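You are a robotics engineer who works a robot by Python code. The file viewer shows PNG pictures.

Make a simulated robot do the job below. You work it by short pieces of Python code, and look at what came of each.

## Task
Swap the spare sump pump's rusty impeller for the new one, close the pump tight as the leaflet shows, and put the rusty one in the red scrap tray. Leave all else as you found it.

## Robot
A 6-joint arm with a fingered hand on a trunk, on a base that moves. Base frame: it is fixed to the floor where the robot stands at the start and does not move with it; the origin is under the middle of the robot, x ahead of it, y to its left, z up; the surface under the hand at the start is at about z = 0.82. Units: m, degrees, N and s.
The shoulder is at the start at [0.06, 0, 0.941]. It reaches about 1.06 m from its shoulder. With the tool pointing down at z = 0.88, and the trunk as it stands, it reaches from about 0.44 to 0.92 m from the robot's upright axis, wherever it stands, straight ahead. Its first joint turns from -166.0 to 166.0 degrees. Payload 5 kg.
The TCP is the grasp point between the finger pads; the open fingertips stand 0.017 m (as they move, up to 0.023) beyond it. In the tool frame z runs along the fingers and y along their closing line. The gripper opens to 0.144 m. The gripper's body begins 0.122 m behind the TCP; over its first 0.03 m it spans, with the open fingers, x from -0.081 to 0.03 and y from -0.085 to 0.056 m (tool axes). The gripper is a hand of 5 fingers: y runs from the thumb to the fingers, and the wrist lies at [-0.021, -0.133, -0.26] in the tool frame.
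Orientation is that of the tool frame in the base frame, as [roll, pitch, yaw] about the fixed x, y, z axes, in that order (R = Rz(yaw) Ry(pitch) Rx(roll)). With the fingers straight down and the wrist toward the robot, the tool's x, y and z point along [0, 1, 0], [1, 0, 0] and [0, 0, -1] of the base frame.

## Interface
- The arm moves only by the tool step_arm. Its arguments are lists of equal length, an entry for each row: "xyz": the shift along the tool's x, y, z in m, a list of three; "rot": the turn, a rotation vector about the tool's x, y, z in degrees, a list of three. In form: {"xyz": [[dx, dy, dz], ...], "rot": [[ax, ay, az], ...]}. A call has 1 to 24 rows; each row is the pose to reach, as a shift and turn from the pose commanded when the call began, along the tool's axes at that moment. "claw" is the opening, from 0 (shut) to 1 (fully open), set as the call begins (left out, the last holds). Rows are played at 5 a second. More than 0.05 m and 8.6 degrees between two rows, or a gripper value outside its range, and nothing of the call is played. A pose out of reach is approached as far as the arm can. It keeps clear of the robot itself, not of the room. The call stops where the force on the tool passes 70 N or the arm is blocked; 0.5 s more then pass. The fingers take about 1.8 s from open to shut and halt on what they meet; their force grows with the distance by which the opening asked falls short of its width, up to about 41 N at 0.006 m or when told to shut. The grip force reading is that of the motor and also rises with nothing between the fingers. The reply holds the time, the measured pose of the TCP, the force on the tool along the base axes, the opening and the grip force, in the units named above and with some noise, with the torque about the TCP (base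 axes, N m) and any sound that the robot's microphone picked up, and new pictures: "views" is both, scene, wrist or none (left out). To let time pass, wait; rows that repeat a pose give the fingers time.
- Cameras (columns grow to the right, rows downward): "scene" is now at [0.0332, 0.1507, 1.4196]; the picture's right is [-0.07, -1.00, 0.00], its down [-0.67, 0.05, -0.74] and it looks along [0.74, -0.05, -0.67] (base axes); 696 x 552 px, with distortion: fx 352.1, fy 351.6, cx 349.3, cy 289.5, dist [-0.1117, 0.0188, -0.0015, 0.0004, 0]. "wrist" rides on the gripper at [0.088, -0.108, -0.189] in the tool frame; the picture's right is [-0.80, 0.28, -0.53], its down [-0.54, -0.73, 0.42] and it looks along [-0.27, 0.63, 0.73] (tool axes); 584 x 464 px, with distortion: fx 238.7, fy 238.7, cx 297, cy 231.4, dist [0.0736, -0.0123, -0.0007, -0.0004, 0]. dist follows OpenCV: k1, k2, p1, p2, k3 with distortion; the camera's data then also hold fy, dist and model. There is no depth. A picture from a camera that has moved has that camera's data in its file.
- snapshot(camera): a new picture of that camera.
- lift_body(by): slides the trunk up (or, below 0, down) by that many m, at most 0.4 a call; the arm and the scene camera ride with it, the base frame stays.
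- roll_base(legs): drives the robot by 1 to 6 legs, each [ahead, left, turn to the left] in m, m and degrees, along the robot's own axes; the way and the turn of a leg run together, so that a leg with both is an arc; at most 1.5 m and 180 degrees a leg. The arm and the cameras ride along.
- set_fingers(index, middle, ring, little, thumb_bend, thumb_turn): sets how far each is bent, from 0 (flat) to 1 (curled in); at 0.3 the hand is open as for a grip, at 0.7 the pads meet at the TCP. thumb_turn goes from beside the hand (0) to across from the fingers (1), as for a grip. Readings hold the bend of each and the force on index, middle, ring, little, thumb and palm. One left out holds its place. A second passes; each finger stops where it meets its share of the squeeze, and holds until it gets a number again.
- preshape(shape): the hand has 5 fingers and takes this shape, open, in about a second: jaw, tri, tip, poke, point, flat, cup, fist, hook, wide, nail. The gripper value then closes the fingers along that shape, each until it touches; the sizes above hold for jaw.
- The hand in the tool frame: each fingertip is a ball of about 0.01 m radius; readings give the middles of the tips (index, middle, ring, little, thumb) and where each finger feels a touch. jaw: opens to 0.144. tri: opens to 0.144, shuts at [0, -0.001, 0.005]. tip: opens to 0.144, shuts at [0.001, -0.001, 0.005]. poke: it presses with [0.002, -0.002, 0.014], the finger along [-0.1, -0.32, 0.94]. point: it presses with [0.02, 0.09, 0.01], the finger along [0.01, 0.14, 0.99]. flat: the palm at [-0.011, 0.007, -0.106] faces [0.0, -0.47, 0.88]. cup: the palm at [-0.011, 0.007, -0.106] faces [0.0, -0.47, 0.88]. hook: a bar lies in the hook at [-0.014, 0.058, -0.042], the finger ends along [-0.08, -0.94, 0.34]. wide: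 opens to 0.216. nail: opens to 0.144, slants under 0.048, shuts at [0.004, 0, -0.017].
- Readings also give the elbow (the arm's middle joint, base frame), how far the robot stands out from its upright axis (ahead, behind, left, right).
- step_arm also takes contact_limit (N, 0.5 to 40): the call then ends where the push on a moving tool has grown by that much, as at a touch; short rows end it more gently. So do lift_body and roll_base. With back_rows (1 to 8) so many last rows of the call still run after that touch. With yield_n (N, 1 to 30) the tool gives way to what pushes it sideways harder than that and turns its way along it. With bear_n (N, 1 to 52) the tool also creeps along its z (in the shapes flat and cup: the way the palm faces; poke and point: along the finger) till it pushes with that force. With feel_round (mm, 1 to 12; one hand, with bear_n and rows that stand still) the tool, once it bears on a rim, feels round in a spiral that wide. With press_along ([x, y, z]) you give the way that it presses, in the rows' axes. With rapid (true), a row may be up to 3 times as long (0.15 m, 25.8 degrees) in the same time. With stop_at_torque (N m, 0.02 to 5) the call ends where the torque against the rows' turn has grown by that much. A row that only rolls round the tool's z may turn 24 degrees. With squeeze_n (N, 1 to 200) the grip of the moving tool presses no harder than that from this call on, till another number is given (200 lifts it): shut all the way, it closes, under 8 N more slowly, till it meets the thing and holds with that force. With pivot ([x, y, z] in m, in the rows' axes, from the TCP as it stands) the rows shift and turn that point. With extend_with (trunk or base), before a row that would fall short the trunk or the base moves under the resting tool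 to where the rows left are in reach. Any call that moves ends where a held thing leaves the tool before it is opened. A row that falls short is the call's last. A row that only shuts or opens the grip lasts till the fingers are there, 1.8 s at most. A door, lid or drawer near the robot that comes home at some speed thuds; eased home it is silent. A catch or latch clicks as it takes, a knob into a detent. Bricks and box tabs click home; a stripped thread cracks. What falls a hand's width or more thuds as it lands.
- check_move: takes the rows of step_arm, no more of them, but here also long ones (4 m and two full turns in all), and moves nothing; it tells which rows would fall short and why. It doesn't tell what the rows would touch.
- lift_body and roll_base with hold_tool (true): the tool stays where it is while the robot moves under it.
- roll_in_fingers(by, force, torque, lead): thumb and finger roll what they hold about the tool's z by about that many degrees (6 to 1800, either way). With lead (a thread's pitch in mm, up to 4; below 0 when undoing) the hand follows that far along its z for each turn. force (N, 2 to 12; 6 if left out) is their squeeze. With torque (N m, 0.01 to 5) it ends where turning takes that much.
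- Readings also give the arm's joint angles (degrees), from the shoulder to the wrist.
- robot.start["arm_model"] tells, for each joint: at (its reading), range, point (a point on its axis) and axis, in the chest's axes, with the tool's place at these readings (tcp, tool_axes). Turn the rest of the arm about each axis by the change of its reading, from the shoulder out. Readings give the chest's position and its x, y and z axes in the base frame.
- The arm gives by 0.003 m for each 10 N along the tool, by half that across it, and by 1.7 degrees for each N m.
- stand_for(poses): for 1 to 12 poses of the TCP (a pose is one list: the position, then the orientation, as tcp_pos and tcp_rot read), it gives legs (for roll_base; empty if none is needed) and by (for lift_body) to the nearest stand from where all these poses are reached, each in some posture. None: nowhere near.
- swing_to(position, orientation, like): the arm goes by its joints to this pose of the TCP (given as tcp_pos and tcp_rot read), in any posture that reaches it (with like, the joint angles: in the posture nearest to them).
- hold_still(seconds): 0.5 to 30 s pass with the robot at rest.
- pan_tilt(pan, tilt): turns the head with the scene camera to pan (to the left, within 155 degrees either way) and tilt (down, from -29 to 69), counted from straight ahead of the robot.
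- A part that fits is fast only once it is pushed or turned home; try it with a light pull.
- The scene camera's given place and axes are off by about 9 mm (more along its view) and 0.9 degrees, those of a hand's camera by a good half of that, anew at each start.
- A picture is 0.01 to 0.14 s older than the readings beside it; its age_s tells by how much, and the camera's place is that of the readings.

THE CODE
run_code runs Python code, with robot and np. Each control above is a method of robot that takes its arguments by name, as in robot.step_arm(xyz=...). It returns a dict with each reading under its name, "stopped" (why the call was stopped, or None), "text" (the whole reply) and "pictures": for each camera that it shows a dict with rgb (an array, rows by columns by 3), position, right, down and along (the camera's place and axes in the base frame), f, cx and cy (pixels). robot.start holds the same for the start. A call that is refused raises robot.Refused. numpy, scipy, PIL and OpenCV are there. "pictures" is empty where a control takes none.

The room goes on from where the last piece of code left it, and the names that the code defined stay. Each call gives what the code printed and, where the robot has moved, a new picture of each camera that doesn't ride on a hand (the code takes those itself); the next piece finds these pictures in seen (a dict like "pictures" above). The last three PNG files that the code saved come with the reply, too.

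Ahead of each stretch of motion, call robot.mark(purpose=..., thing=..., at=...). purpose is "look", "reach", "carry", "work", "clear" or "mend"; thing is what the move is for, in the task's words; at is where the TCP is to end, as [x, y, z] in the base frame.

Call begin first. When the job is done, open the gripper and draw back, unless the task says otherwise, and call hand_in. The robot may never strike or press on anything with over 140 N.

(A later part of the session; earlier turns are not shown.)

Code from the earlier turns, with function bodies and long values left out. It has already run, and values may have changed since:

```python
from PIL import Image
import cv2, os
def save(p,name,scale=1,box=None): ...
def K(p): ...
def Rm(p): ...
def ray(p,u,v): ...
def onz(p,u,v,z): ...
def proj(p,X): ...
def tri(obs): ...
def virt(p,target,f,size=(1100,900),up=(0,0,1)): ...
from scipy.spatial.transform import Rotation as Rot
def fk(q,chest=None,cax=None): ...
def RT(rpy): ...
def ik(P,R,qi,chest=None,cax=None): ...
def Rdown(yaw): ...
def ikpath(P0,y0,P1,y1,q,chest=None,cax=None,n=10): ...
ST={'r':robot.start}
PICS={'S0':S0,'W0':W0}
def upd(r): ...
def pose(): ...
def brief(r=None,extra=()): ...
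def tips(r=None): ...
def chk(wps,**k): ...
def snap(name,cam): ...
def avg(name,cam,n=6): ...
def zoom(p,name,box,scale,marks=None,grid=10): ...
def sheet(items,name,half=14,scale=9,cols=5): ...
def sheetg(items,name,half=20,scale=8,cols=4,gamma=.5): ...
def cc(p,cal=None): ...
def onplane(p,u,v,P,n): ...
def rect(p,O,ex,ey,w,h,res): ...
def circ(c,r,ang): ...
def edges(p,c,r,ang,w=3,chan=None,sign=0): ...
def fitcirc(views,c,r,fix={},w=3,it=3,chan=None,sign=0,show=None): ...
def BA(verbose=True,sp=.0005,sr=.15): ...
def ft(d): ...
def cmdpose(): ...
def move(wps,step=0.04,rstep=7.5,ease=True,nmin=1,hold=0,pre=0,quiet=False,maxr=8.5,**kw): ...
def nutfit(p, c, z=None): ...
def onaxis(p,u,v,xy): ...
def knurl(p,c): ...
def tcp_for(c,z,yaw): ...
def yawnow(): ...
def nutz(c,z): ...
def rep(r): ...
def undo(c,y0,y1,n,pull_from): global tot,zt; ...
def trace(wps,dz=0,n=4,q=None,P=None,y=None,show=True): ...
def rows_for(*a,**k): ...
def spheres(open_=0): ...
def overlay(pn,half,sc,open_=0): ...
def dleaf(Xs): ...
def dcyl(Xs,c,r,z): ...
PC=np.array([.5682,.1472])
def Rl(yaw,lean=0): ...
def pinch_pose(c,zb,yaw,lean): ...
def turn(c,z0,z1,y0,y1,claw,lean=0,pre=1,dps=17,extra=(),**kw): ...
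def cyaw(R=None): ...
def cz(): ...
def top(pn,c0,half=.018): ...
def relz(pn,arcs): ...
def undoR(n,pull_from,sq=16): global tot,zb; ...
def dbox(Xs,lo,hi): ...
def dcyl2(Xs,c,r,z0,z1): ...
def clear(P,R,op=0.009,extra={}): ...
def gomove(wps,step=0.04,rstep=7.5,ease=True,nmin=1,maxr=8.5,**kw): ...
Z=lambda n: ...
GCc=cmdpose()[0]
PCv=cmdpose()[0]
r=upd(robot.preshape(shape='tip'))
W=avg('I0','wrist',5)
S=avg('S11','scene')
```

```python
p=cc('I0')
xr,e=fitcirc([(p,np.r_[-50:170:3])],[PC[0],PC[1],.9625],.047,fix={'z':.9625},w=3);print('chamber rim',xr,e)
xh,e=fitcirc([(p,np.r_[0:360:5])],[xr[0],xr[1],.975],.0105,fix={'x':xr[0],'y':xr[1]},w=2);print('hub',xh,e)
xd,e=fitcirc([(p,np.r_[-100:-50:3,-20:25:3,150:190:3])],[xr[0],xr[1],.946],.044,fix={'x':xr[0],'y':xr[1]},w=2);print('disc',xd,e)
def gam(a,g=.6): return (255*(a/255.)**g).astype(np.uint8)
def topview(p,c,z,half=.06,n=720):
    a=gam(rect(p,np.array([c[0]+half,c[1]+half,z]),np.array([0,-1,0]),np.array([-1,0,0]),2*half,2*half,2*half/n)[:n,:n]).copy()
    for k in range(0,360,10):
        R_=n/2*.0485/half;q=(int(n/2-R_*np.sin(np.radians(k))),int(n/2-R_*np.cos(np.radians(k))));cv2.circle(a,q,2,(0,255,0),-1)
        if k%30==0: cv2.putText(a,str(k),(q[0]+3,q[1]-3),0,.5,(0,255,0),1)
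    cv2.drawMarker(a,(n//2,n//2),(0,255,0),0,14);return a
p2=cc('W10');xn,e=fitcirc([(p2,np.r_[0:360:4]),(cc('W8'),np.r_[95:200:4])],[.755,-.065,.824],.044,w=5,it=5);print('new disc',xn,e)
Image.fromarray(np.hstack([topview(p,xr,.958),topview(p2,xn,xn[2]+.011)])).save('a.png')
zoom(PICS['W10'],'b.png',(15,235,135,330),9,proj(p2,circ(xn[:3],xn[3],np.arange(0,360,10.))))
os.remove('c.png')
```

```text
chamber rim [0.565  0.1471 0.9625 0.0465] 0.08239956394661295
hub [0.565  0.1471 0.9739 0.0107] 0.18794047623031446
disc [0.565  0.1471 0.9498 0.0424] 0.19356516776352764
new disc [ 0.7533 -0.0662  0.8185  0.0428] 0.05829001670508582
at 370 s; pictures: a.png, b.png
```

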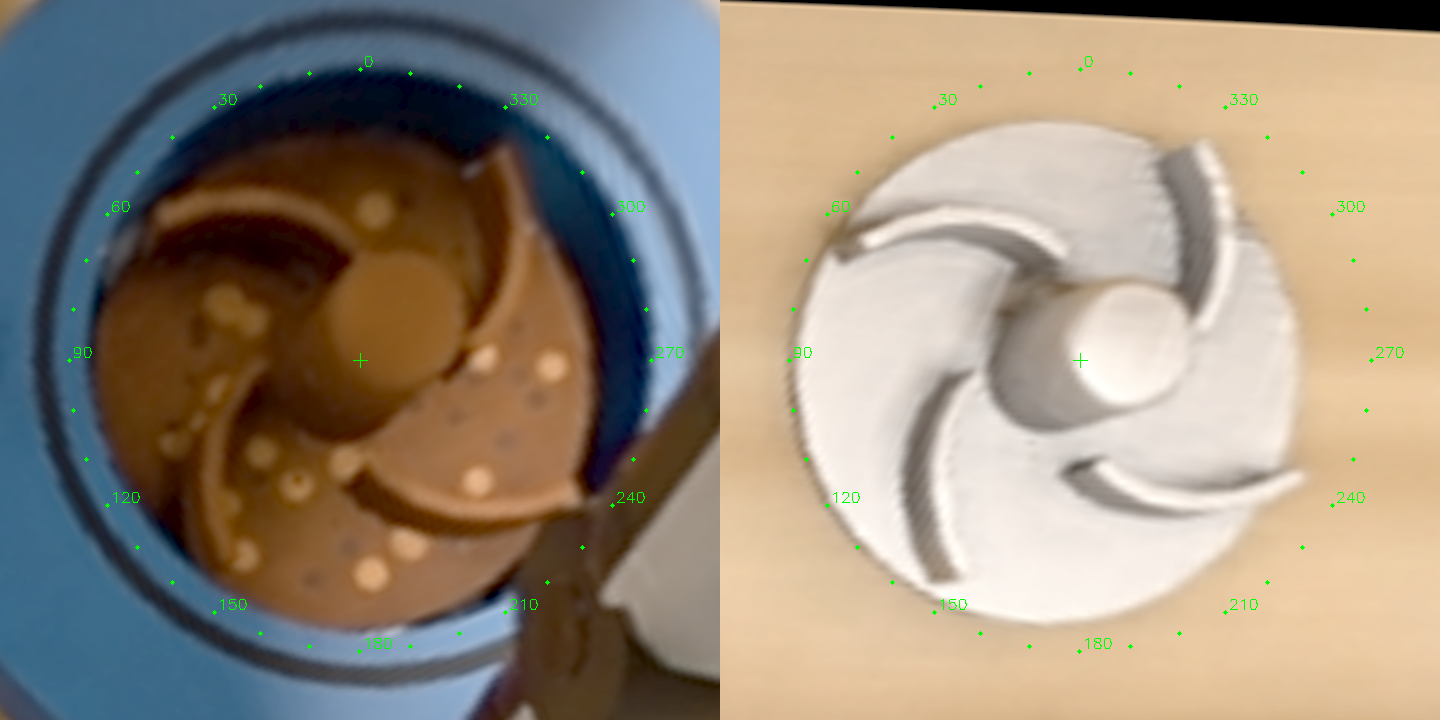

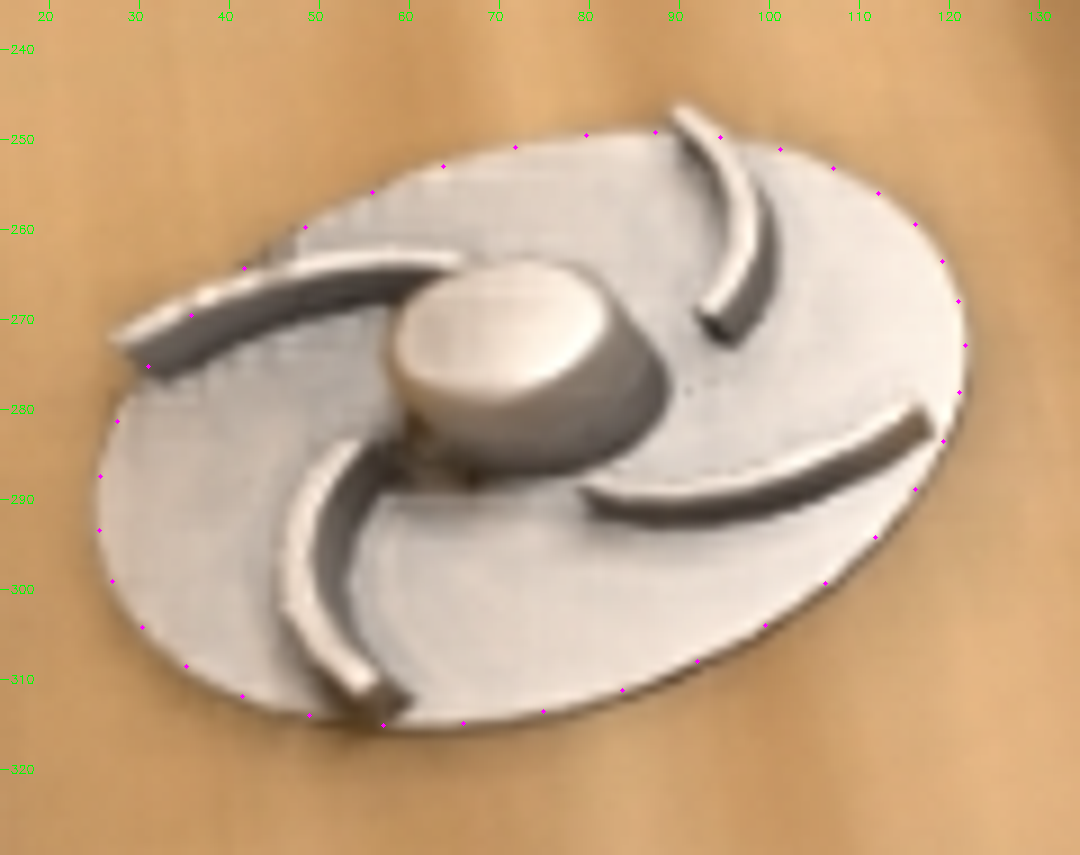

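```python
PC=np.array([0.5672,0.1472])
P,R=pinch_pose(PC,0.966,65,0);print(clear(P,R))
robot.mark(purpose='reach',thing='rusty impeller',at=P.tolist())
r=gomove([pinch_pose(PC+[0,.001],1.015,72,0),pinch_pose(PC,0.99,65,0)],step=.012,rstep=5,claw=0.24)
avg('I1','wrist',3);p=cc('I1')
x1,e=fitcirc([(p,np.r_[0:360:5])],[PC[0],PC[1],.974],.0107,fix={'z':.974,'r':.0107},w=3,show='a.png');print(x1,e,r['grip_width'])
if np.linalg.norm(x1[:2]-PC)<.003 and r['grip_width']<.04:
    c=(x1[:2]+PC)/2
    r=gomove([pinch_pose(c,0.966,65,0)],step=.005,contact_limit=3)
    if not r['stopped']:
        r=upd(robot.step_arm(**Z(3),claw=0.0,squeeze_n=22));brief(r,('touch','fingertips'))
    avg('I2','wrist',3);zoom(PICS['I2'],'b.png',(230,220,370,360),6)
```

```text
{'leaf': 0.021, 'head': -0.011, 'block': 0.101, 'tray': 0.245, 'part': 0.216, 'spout': 0.018}
{'t': 371.5, 'stopped': None, 'tcp_pos': [0.5669, 0.1463, 0.9949], 'tcp_rot': [-179.9, 0.2, 65.1], 'force': [0.2, -0.7, 0.5], 'torque': [-0.01, 0.01, 0.01], 'grip_width': 0.037, 'finger_force': 5.5, 'finger forces': [0.0, 0.0, 0.0, 0.1, 0.1, 0.0]}
[0.5663 0.1475 0.974  0.0107] 0.23462074066213498 0.037
{'t': 373.1, 'stopped': None, 'tcp_pos': [0.568, 0.1466, 0.9703], 'tcp_rot': [-179.9, 0.2, 65.1], 'force': [0.6, 0.9, 0.9], 'torque': [-0.03, 0.03, -0.01], 'grip_width': 0.0333, 'finger_force': 0.0, 'finger forces': [0.0, 0.0, 0.0, 0.1, 0.0, 0.1]}
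{'t': 374.6, 'stopped': None, 'tcp_pos': [0.5682, 0.1465, 0.9702], 'tcp_rot': [-179.9, 0.2, 65.1], 'force': [-1.6, 0.4, 0.0], 'torque': [0.04, 0.02, -0.03], 'grip_width': 0.0199, 'finger_force': 10.8, 'finger forces': [8.0, 0.0, 0.0, 0.1, 9.1, 0.1], 'touch': [[0.001, 0.0097, 0.0056], None, None, None, [0.0009, -0.0119, 0.0044]], 'fingertips': [[0.0008, 0.0171, 0.0056], [-0.0121, -0.005, -0.0758], [-0.0349, -0.0101, -0.0871], [-0.0514, -0.0103, -0.0953], [0.0001, -0.0212, 0.0032]]}
at 375 s; pictures: scene, a.png, b.png
```

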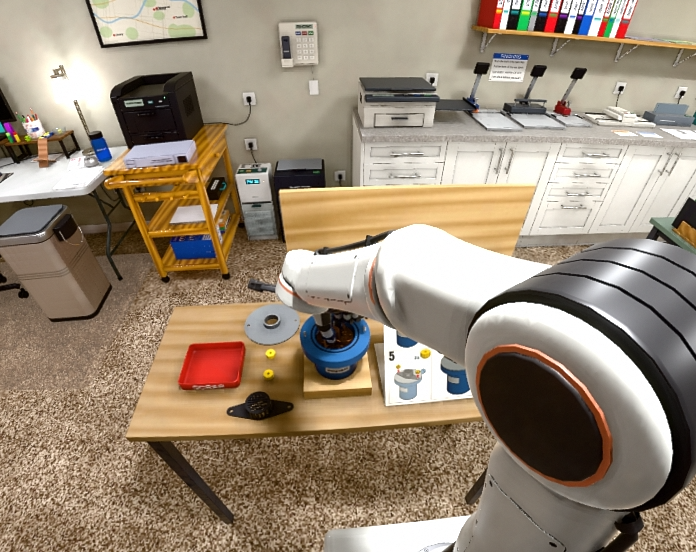

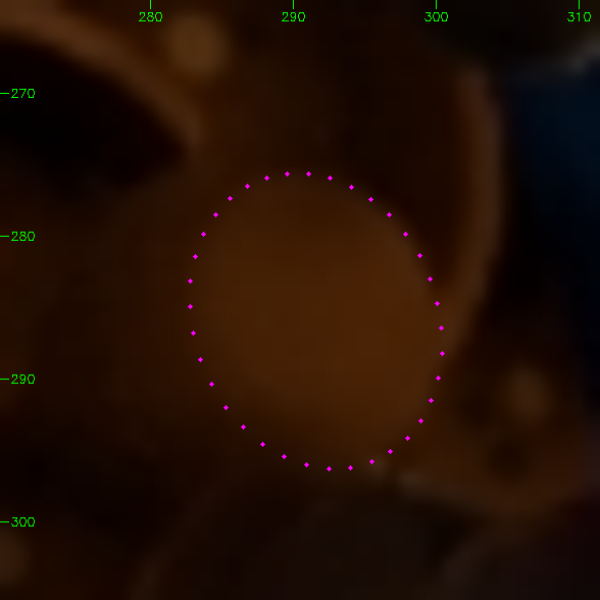

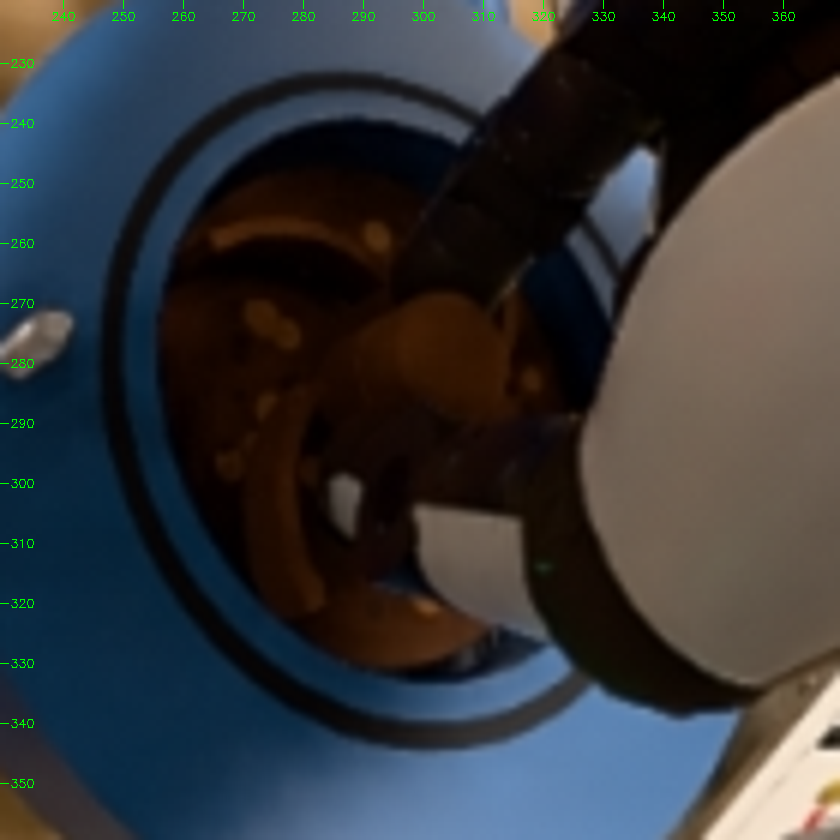

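```python
robot.mark(purpose='carry',thing='rusty impeller to the red scrap tray',at=[0.593,0.462,0.85])
Pi=cmdpose()[0]
r=gomove([(Pi+[-.0004,0,.048],65)],step=.005,pre=1,contact_limit=16);print(r['text'])
avg('I3','wrist',3);zoom(PICS['I3'],'a.png',(220,220,370,370),6);S=avg('S12','scene');zoom(S,'b.png',(285,290,385,385),9)
```

```text
{'t': 377.3, 'stopped': None, 'tcp_pos': [0.5667, 0.1472, 1.0178], 'tcp_rot': [-179.9, 0.2, 65.1], 'force': [-0.9, 0.1, -2.2], 'torque': [-0.01, -0.01, 0.02], 'grip_width': 0.0178, 'finger_force': 22.3, 'finger forces': [19.6, 0.0, 0.0, 0.0, 19.6, 0.0]}
t: 377.3
tcp_pos: [0.5667, 0.1472, 1.0178]
tcp_rot: [-179.9, 0.2, 65.1]
force: [-0.9, 0.1, -2.2]
torque: [-0.01, -0.01, 0.02]
grip_width: 0.0178
finger_force: 22.3
shape: tip
bend: [0.66, 1.0, 1.0, 1.0, 0.65, 1.0]
finger forces: [19.6, 0.0, 0.0, 0.0, 19.6, 0.0]
fingertips: [[0.0008, 0.0171, 0.0056], [-0.0127, -0.0025, -0.083], [-0.0353, -0.0054, -0.0928], [-0.0524, -0.0079, -0.1002], [-0.0001, -0.0183, 0.0038]]
touch: [[0.0008, 0.0091, 0.0051], -, -, -, [0.0009, -0.0112, 0.0041]]
joint angles: [-25.9, 0.5, 0.0, 118.6, -55.7, 51.4, 63.9]
elbow: [0.0997, 0.0163, 1.4433]
joints allow a turn about the tool's z of: [180.0, -30.0]
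trunk travel left (down, up): [-0.5, 0.09]
robot x, y, heading: [0.0013, -0.0003, 0.0]
stands out: [0.629, 0.319, 0.319, 0.319]
chest position: [0.0009, 0.0002, 1.091]
chest axes: [[1.0, 0.0, -0.0007], [0.0, 1.0, -0.0008], [0.0007, 0.0008, 1.0]]
head pan, tilt: [-4.1, 42.1]
at 377 s; pictures: scene, a.png, b.png
```

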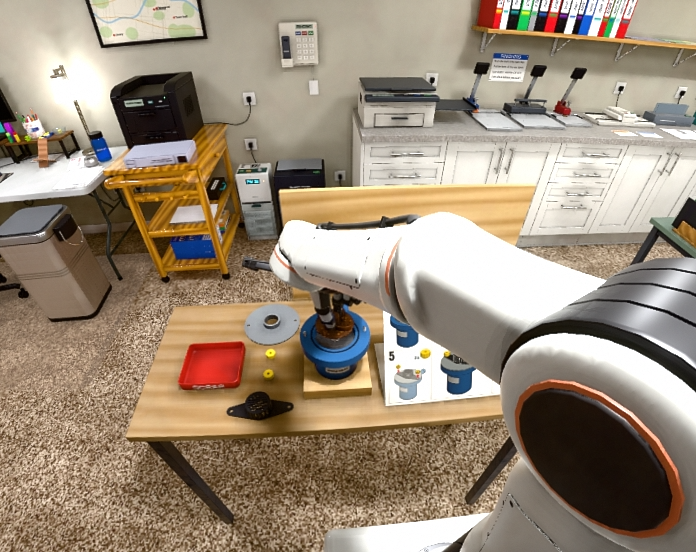

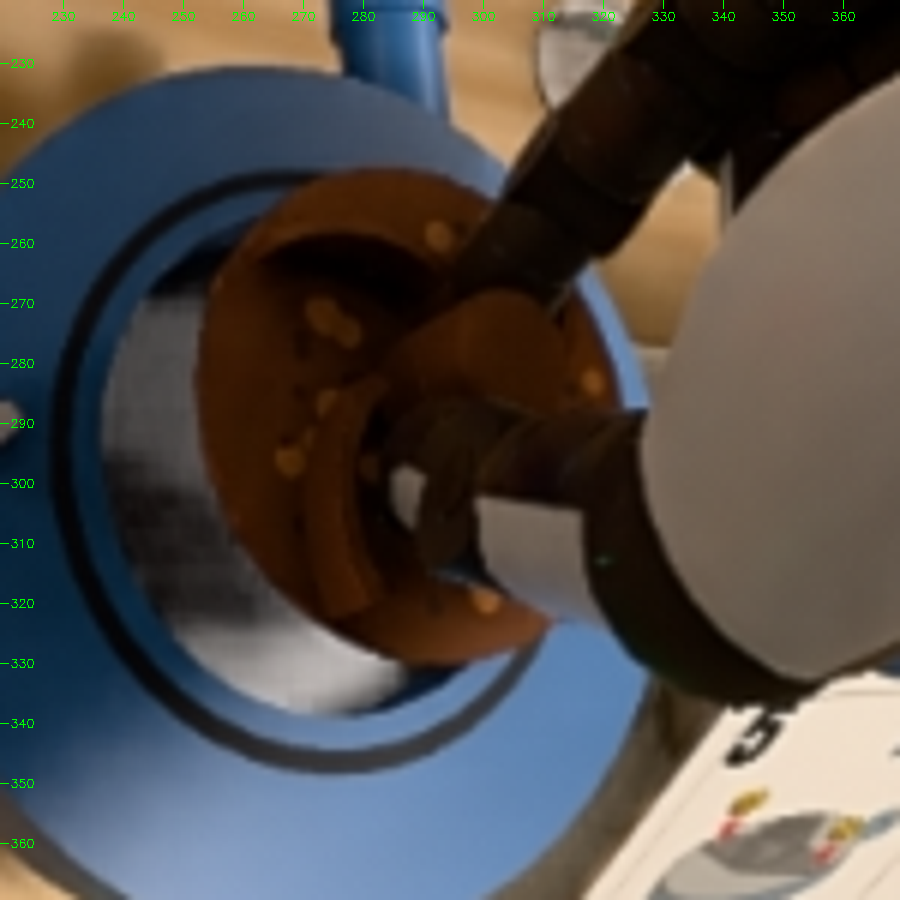

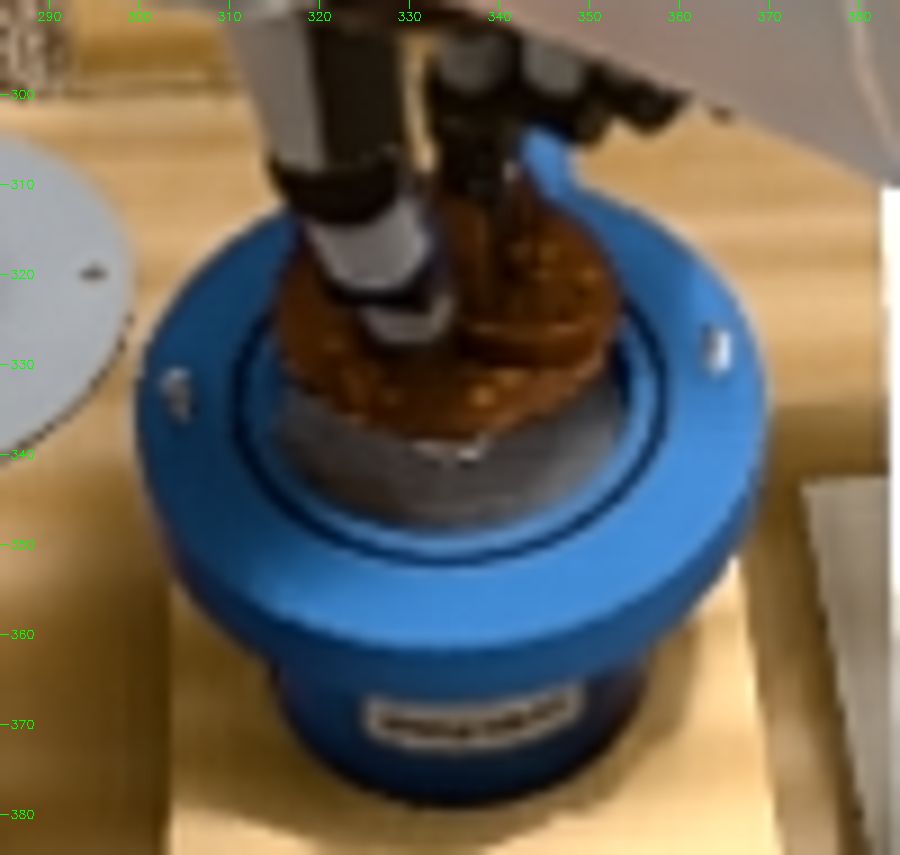

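```python
r=gomove([([0.575,0.27,1.02],68),([0.59,0.43,0.97],72),([0.593,0.462,0.92],72),([0.593,0.462,0.860],72)],step=[.04,.04,.035,.03])
r=gomove([([0.593,0.462,0.838],72)],step=0.004,ease=False,contact_limit=3.5);print(r['joint angles'],r.get('touch'))
avg('I4','wrist',3);save(PICS['I4'],'a.png',2);S=avg('S13','scene');zoom(S,'b.png',(285,290,385,385),9)
```

```text
{'t': 380.8, 'stopped': None, 'tcp_pos': [0.5945, 0.4639, 0.8607], 'tcp_rot': [-180.0, 0.2, 71.7], 'force': [-0.9, 0.6, -2.6], 'torque': [-0.01, 0.0, 0.03], 'grip_width': 0.0178, 'finger_force': 22.5, 'finger forces': [19.3, 0.0, 0.0, 0.0, 19.3, 0.0]}
{'t': 382.5, 'stopped': "stopped in row 6: the force on the tool changed by as much as was asked; the commanded pose now lies on the row's line, as far along as the tool got", 'tcp_pos': [0.5929, 0.4618, 0.848], 'tcp_rot': [179.9, 0.2, 71.7], 'force': [0.3, 0.2, -2.2], 'torque': [-0.03, -0.01, 0.0], 'grip_width': 0.0179, 'finger_force': 21.5, 'finger forces': [19.8, 0.1, 0.0, 0.0, 19.7, 0.1]}
[-50.3, 43.6, 0.0, 82.5, -62.9, 57.9, 83.4] [[0.0009, 0.0108, 0.006], None, None, None, [0.0008, -0.0108, 0.0042]]
at 382 s; pictures: scene, a.png, b.png
```

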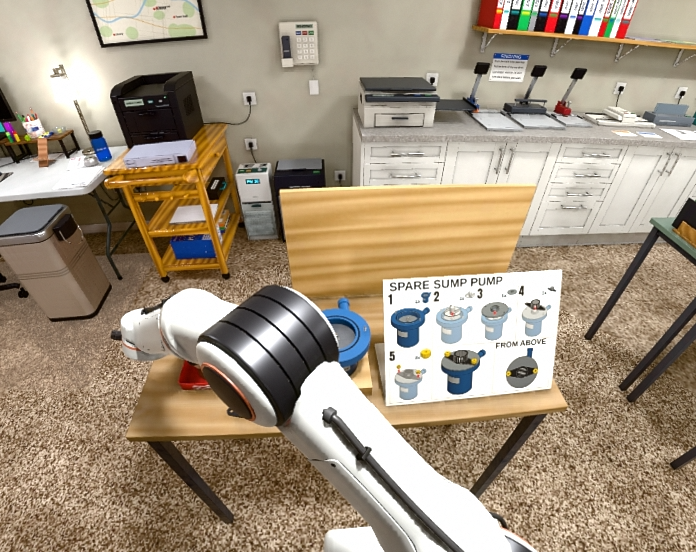

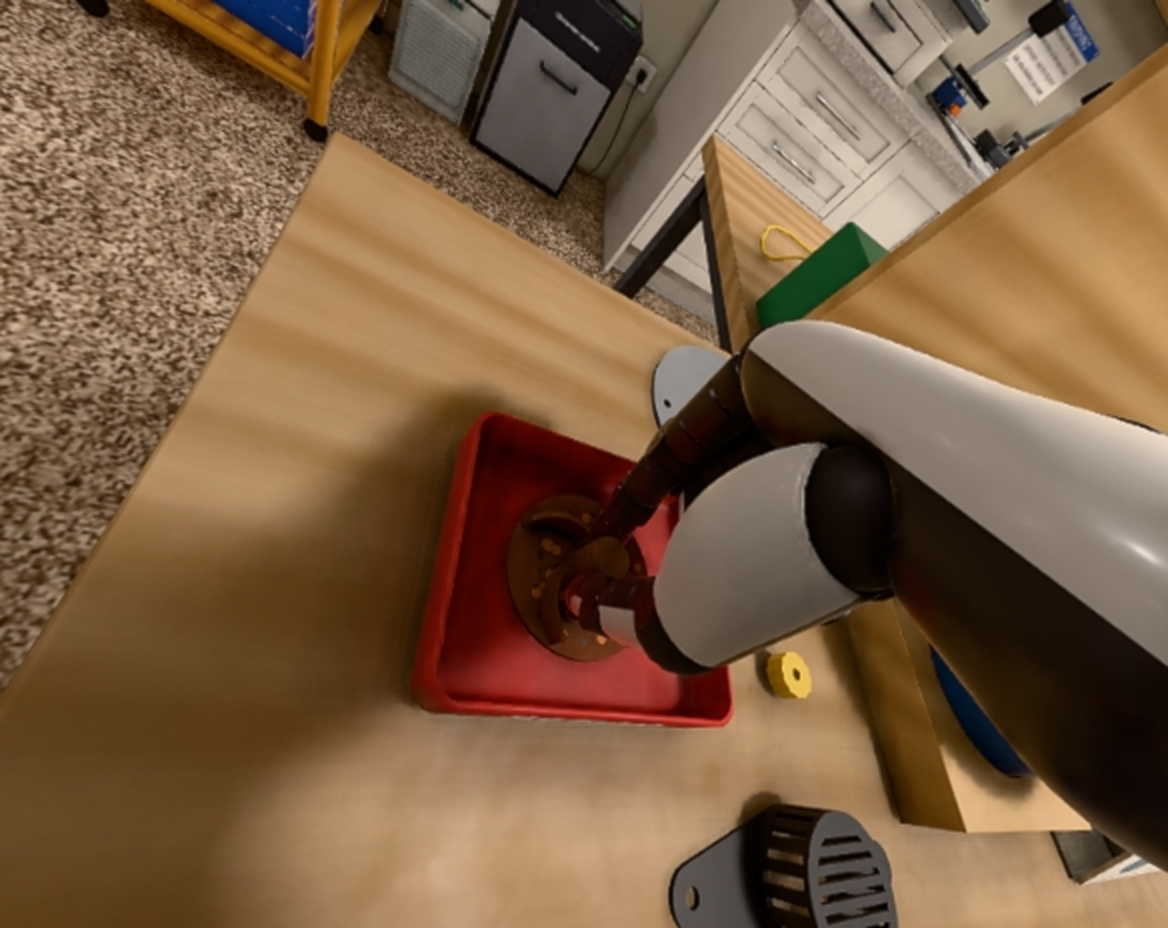

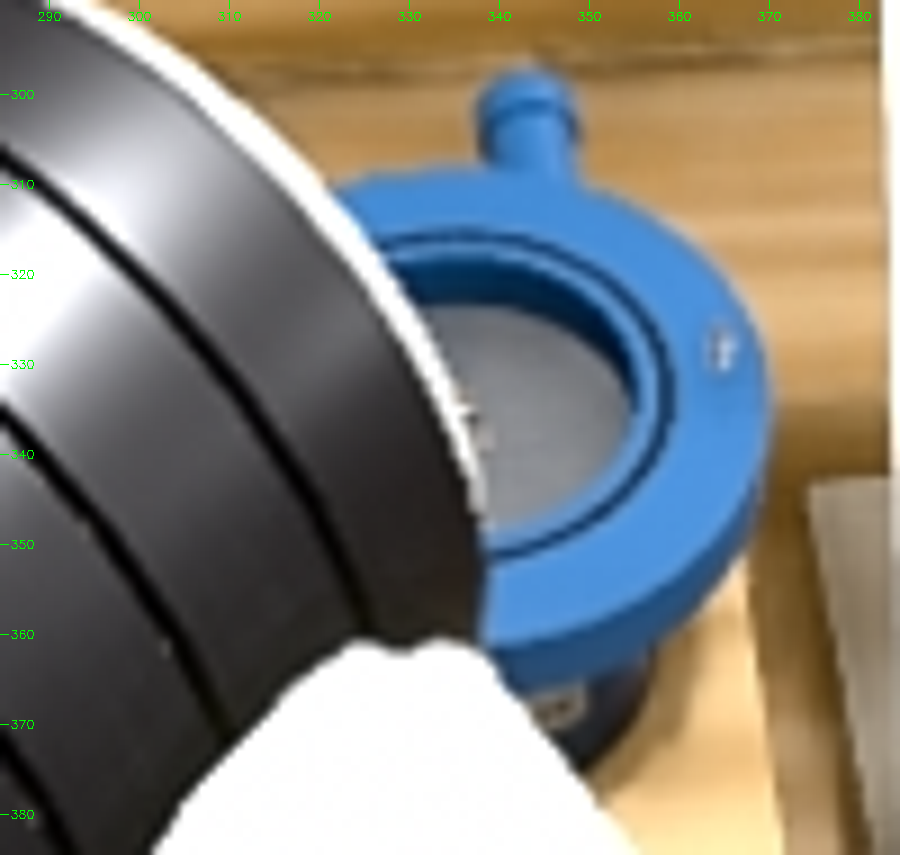

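```python
Pt=cmdpose()[0]
robot.mark(purpose='clear',thing='rusty impeller',at=[0.593,0.462,0.9])
r=gomove([(Pt-[0,0,.0012],72)])
r=gomove([(Pt+[0,0,.055],72)],step=0.022,pre=1,claw=0.25)
avg('I5','wrist',3);zoom(PICS['I5'],'a.png',(180,200,380,400),4);os.remove('b.png')
def armclear(q,ch):
    P,R,pts=fk(q,ch);segs=[(pts[3],pts[4],.06,.055),(pts[4],pts[5],.055,.042),(pts[5],pts[6],.045,.045),(pts[6],P+R@[-.021,-.03,-.14],.045,.035)]
    S=np.array([np.r_[a+(b-a)*t,r0+(r1-r0)*t] for a,b,r0,r1 in segs for t in np.linspace(0,1,14)])
    return round(float((dleaf(S[:,:3])-S[:,3]).min()),3),round(float((dbox(S[:,:3],[.85,-.6,.82],[.87,.268,1.178])-S[:,3]).min()),3)
NI=np.array([.7525,-.065]);ch=np.array(ST['r']['chest position']);qc=np.array(ST['r']['joint angles'])
for dz in (0,.085):
  for y in (0,10,20,30,40,50,70,130,140,150,160,170):
    q,e=ikpath([.593,.462,.9],72,[NI[0],NI[1],1.0],y,qc,ch+[0,0,dz],n=12);P,R=pinch_pose(NI,.842,y,0);q,e=ik(P,R,q,ch+[0,0,dz])
    c=clear(P,R);print(dz,y,q.round(0),round(e,4),'hand',c['leaf'],c['part'],c['spout'],'arm',armclear(q,ch+[0,0,dz]))
```

```text
{'t': 382.7, 'stopped': None, 'tcp_pos': [0.5929, 0.4618, 0.8479], 'tcp_rot': [179.9, 0.2, 71.7], 'force': [-0.7, -0.2, -0.8], 'torque': [-0.01, -0.01, -0.01], 'grip_width': 0.0179, 'finger_force': 21.8, 'finger forces': [19.6, 0.0, 0.0, 0.0, 19.7, 0.1]}
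{'t': 385.0, 'stopped': None, 'tcp_pos': [0.5923, 0.4623, 0.9027], 'tcp_rot': [-180.0, 0.2, 71.8], 'force': [-0.2, -0.7, -0.9], 'torque': [-0.04, 0.01, 0.01], 'grip_width': 0.0385, 'finger_force': 0.0, 'finger forces': [0.0, 0.1, 0.0, 0.0, 0.0, 0.0]}
0 0 [ -6.  51.   0.  69. -63.  82.  90.] 0.0 hand 0.072 -0.02 0.074 arm (0.039, 0.074)
0 10 [ -5.  47.   0.  76. -63.  72.  89.] 0.0 hand 0.05 -0.0 0.076 arm (0.032, 0.089)
0 20 [ -5.  44.   0.  82. -63.  62.  87.] 0.0 hand 0.028 0.022 0.081 arm (0.023, 0.093)
0 30 [ -4.  41.   0.  87. -63.  53.  84.] 0.0 hand 0.009 0.045 0.075 arm (0.014, 0.095)
0 40 [ -2.  39.   0.  91. -63.  43.  80.] 0.0 hand -0.006 0.043 0.062 arm (0.004, 0.097)
0 50 [ -0.  37.   0.  95. -62.  34.  75.] 0.0 hand -0.017 0.037 0.055 arm (-0.008, 0.098)
0 70 [  4.  35.   0.  98. -45.  17.  49.] 0.0 hand -0.027 0.029 0.061 arm (-0.02, 0.097)
0 130 [  15.   44.    0.   82.   36.   48. -102.] 0.0 hand -0.002 0.012 0.133 arm (0.012, 0.071)
0 140 [  16.   47.    0.   76.   30.   58. -110.] 0.0 hand -0.0 0.008 0.126 arm (0.02, 0.064)
0 150 [  16.   51.    0.   70.   25.   68. -119.] 0.0 hand 0.005 0.006 0.12 arm (0.027, 0.058)
0 160 [  16.   55.    0.   62.   19.   79. -127.] 0.0 hand 0.015 0.007 0.115 arm (0.032, 0.052)
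0 170 [  16.   60.    0.   53.   12.   90. -135.] 0.0 hand 0.027 0.01 0.111 arm (0.033, 0.046)
0.085 0 [ -6.  59.   0.  68. -63.  76.  97.] 0.0 hand 0.072 -0.02 0.074 arm (0.05, 0.074)
0.085 10 [ -5.  55.   0.  75. -64.  66.  96.] 0.0 hand 0.05 -0.0 0.076 arm (0.041, 0.089)
0.085 20 [ -5.  52.   0.  81. -66.  56.  95.] 0.0 hand 0.028 0.022 0.081 arm (0.029, 0.093)
0.085 30 [ -4.  50.   0.  86. -68.  47.  94.] 0.0 hand 0.009 0.045 0.075 arm (0.017, 0.095)
0.085 40 [ -2.  47.   0.  91. -71.  38.  93.] 0.0 hand -0.006 0.043 0.062 arm (0.004, 0.097)
0.085 50 [ -0.  46.   0.  94. -74.  29.  91.] 0.0 hand -0.017 0.037 0.055 arm (-0.008, 0.098)
0.085 70 [  4.  44.   0.  97. -76.  11.  83.] 0.0 hand -0.027 0.029 0.061 arm (-0.02, 0.097)
0.085 130 [  15.   52.    0.   81.   44.   43. -109.] 0.0 hand -0.002 0.012 0.133 arm (0.015, 0.071)
0.085 140 [  16.   55.    0.   76.   37.   53. -116.] 0.0 hand -0.0 0.008 0.126 arm (0.025, 0.064)
0.085 150 [  16.   59.    0.   69.   30.   62. -123.] 0.0 hand 0.005 0.006 0.12 arm (0.035, 0.058)
0.085 160 [  16.   63.    0.   61.   23.   73. -130.] 0.0 hand 0.015 0.007 0.115 arm (0.043, 0.052)
0.085 170 [  16.   68.    0.   52.   15.   83. -137.] 0.0 hand 0.027 0.01 0.111 arm (0.046, 0.046)
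at 385 s; pictures: scene, a.png
```

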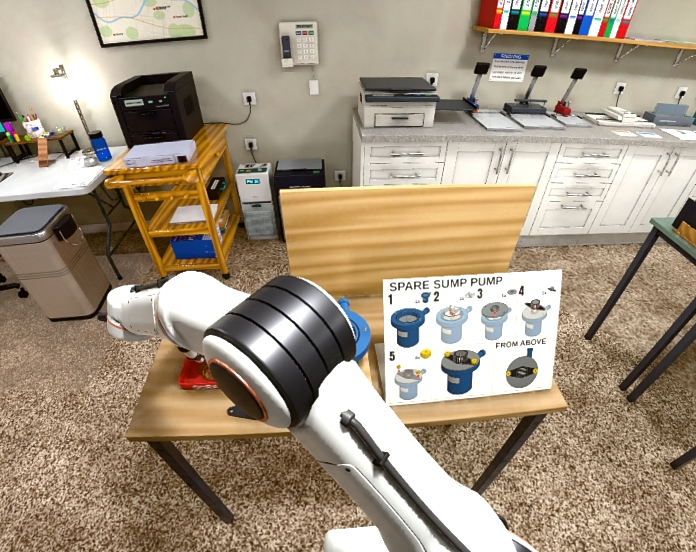

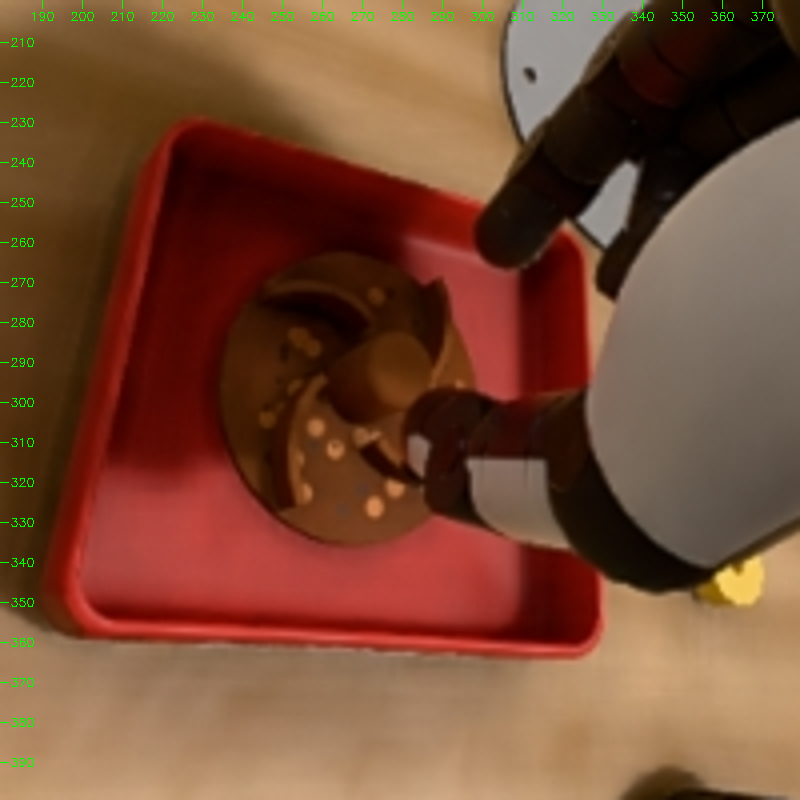

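```python
robot.mark(purpose='reach',thing='new impeller behind the leaflet',at=[0.7525,-0.065,0.848])
r=gomove([([0.592,0.44,0.97],68),([0.585,0.30,1.02],45),([0.58,0.165,1.02],20)],step=.045)
print(r['stands out'],r['joint angles'])
W=avg('P0','wrist',6);S=avg('S14','scene',8)
p=cc(W);u,v=proj(p,[PC[0],PC[1],.955])[0].astype(int)
a=zoom(W,None,(u-60,v-60,u+60,v+60),6);b=zoom(W,None,(u-20,v-20,u+20,v+20),18);Image.fromarray(np.hstack([a,b])).save('a.png');save(W,'b.png',2)
zoom(S,'c.png',(305,305,365,365),12)
```

```text
{'t': 387.6, 'stopped': None, 'tcp_pos': [0.5804, 0.165, 1.0193], 'tcp_rot': [180.0, 0.0, 20.0], 'force': [0.4, 0.9, 0.4], 'torque': [-0.01, -0.01, 0.01], 'grip_width': 0.0385, 'finger_force': 0.1, 'finger forces': [0.1, 0.0, 0.0, 0.0, 0.1, 0.1]}
[0.637, 0.319, 0.345, 0.319] [-31.7, 17.4, 0.0, 97.2, -64.6, 92.0, 86.8]
at 388 s; pictures: scene, a.png, b.png, c.png
```

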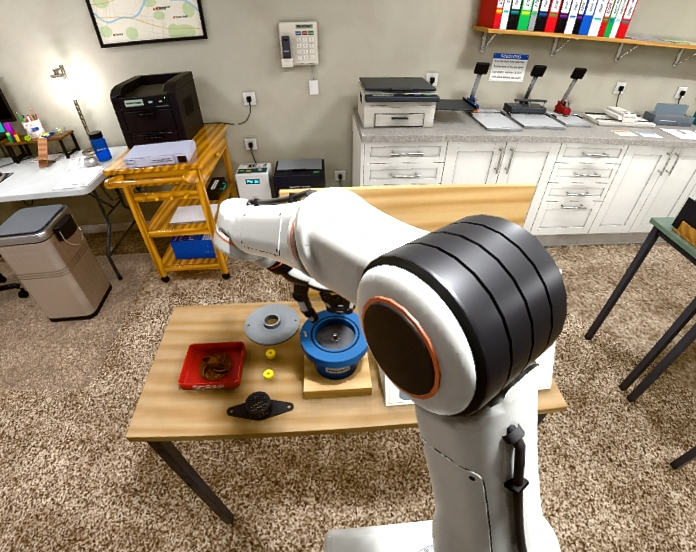

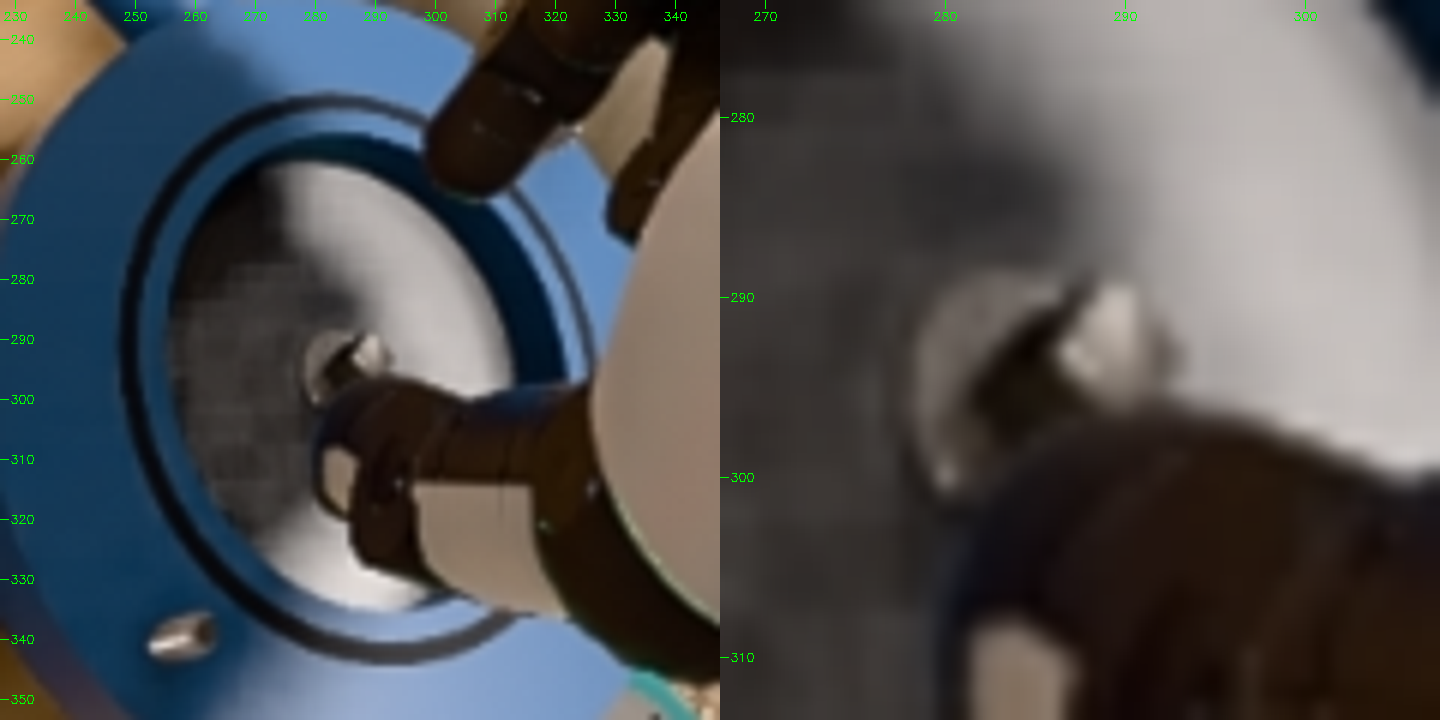

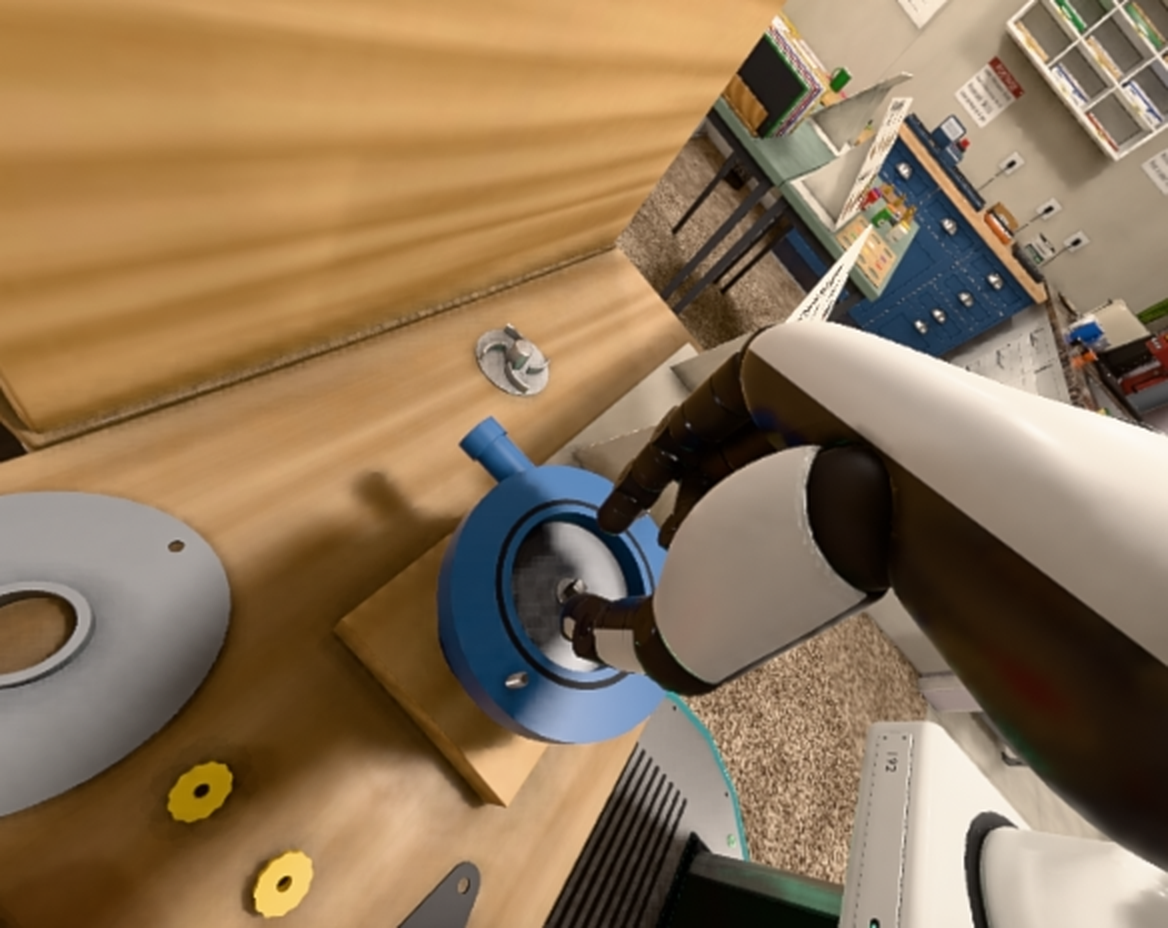

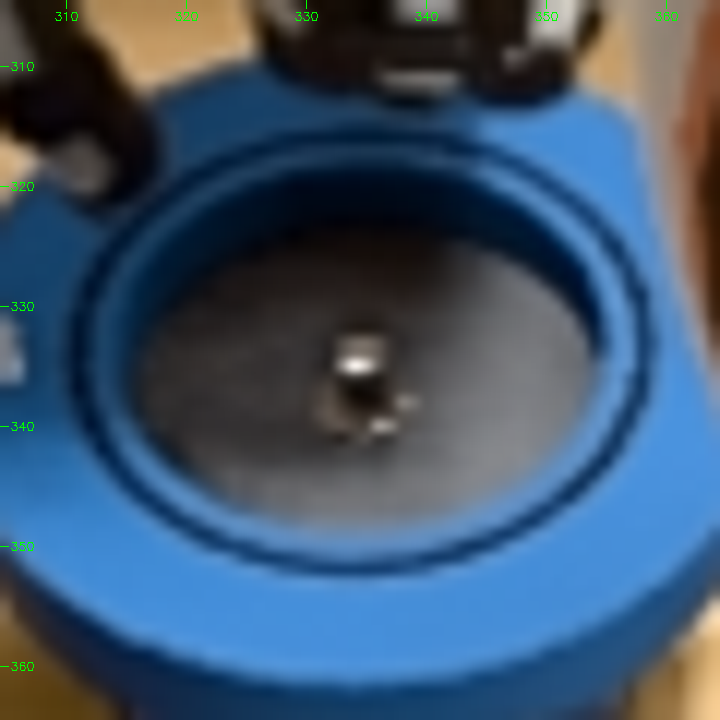

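```python
def pathcheck(wps,step=.04,rstep=7.5,op=.009,extra={},skip=()):
    xyz,rot=rows_for(wps,step,rstep);P0,R0=cmdpose();q=np.array(ST['r']['joint angles']);ch=np.array(ST['r']['chest position'])
    for d,w in zip(xyz,rot):
        P=P0+R0@d;R=R0@Rot.from_rotvec(np.radians(w)).as_matrix();q,e=ik(P,R,q,ch);c=clear(P,R,op,extra)
        k=min((k for k in c if k not in skip),key=c.get);print(P.round(3),q.round(0),k,c[k],'leaf',c['leaf'],'arm',armclear(q,ch))
p=cc('P0')
xr,e=fitcirc([(p,np.r_[-150:110:3])],[PC[0],PC[1],.9625],.0467,fix={'z':.9625},w=3);print('chamber rim',xr,e)
print('shaft top',onaxis(p,290,292.7,xr),onaxis(cc('S14'),334.4,333.8,PC))
Image.fromarray(np.hstack([topview(p,xr,.960,half=.015,n=600),topview(cc('S14'),PC,.960,half=.015,n=600)])).save('a.png')
xn,e=fitcirc([(cc('W10'),np.r_[0:360:4]),(cc('W8'),np.r_[95:200:4]),(p,np.r_[0:360:4])],[.753,-.066,.822],.0425,w=3,it=4);print('new disc',xn,e)
wp=[([.68,.11,1.02],17),([.745,.0,.99],15),([.7525,-.064,.93],15),([.7525,-.064,.89],15)]
pathcheck(wp)
for f in('b.png','c.png'): os.remove(f)
```

```text
chamber rim [0.5685 0.1472 0.9625 0.0466] 0.11486145952015807
shaft top (np.float64(0.9598999999999989), np.float64(0.21679975488635048)) (np.float64(0.958299999999999), np.float64(0.0941687609356687))
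new disc [ 0.7526 -0.0633  0.8246  0.0421] 0.22129607723538797
[0.599 0.158 1.02 ] [-30.  20.   0.  94. -65.  92.  85.] head 0.038 leaf 0.059 arm (0.126, 0.245)
[0.635 0.142 1.02 ] [-27.  24.   0.  88. -65.  93.  82.] head 0.038 leaf 0.04 arm (0.109, 0.209)
[0.666 0.122 1.02 ] [-24.  28.   0.  83. -65.  93.  80.] leaf 0.024 leaf 0.024 arm (0.097, 0.178)
[0.691 0.099 1.019] [-21.  30.   0.  79. -66.  92.  77.] leaf 0.021 leaf 0.021 arm (0.089, 0.153)
[0.714 0.068 1.014] [-18.  33.   0.  76. -65.  91.  76.] spout 0.039 leaf 0.04 arm (0.082, 0.129)
[0.733 0.034 1.003] [-14.  35.   0.  74. -65.  89.  74.] part 0.033 leaf 0.057 arm (0.081, 0.11)
[0.745 0.002 0.991] [-11.  36.   0.  73. -64.  86.  74.] part 0.018 leaf 0.066 arm (0.084, 0.098)
[ 0.749 -0.032  0.972] [ -8.  37.   0.  75. -63.  81.  75.] part 0.014 leaf 0.066 arm (0.08, 0.094)
[ 0.752 -0.06   0.943] [ -6.  39.   0.  76. -63.  76.  77.] part 0.011 leaf 0.061 arm (0.072, 0.091)
[ 0.752 -0.064  0.91 ] [ -5.  41.   0.  78. -63.  73.  81.] part 0.01 leaf 0.056 arm (0.06, 0.091)
[ 0.752 -0.064  0.89 ] [ -5.  42.   0.  78. -63.  71.  83.] part 0.01 leaf 0.051 arm (0.055, 0.091)
at 388 s; pictures: scene, a.png
```

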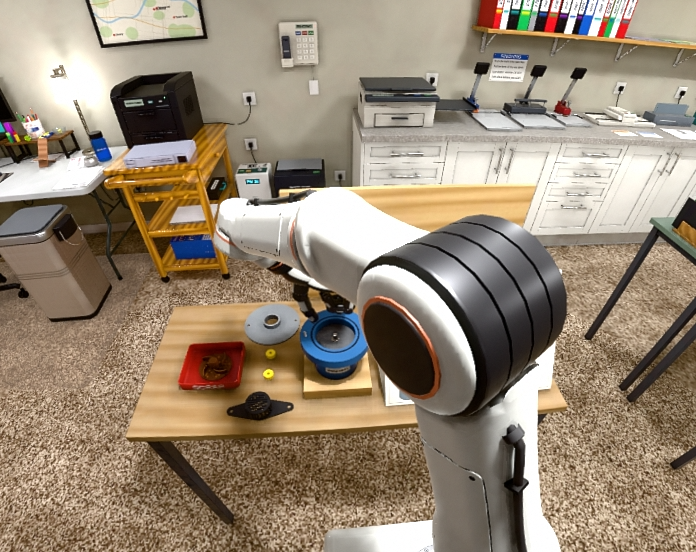

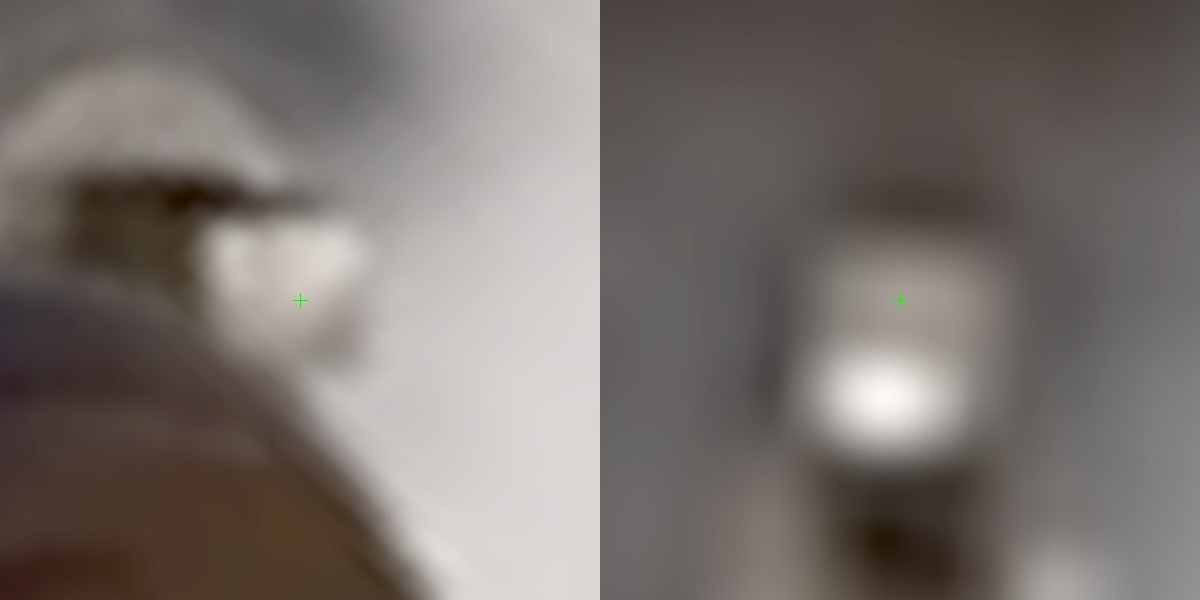

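```python
wp=[([.69,.125,1.02],18),([.743,.015,.995],18),([.7525,-.063,.93],18),([.7525,-.0635,.885],18)]
r=gomove(wp,step=[.04,.035,.035,.025],claw=0.24);print(r['stands out'])
W=avg('N0','wrist',5);p=cc(W)
xn,e=fitcirc([(p,np.r_[-60:60:3,150:260:3])],[.7525,-.0635,.823],.0425,fix={'z':.8235},w=3);print('disc',xn,e)
xh,e=fitcirc([(p,np.r_[-150:60:5])],[xn[0],xn[1],.848],.0107,fix={'x':xn[0],'y':xn[1]},w=2);print('hub',xh,e)
a=zoom(W,None,(220,230,340,350),6,np.vstack([proj(p,circ(k[:3],k[3],np.arange(0,360,15.))) for k in (xn,xh)]))
Image.fromarray(np.hstack([a,topview(p,xn,.833)])).save('a.png')
```

```text
{'t': 391.4, 'stopped': None, 'tcp_pos': [0.7531, -0.0633, 0.8853], 'tcp_rot': [-179.9, 0.1, 17.9], 'force': [0.0, 0.6, -0.1], 'torque': [0.0, -0.03, 0.02], 'grip_width': 0.0344, 'finger_force': 0.1, 'finger forces': [0.1, 0.0, 0.1, 0.1, 0.0, 0.0]}
[0.816, 0.319, 0.319, 0.319]
disc [ 0.7539 -0.0644  0.8235  0.0421] 0.19084953825219825
hub [ 0.7539 -0.0644  0.8478  0.0105] 0.14087493632063075
at 391 s; pictures: scene, a.png
```

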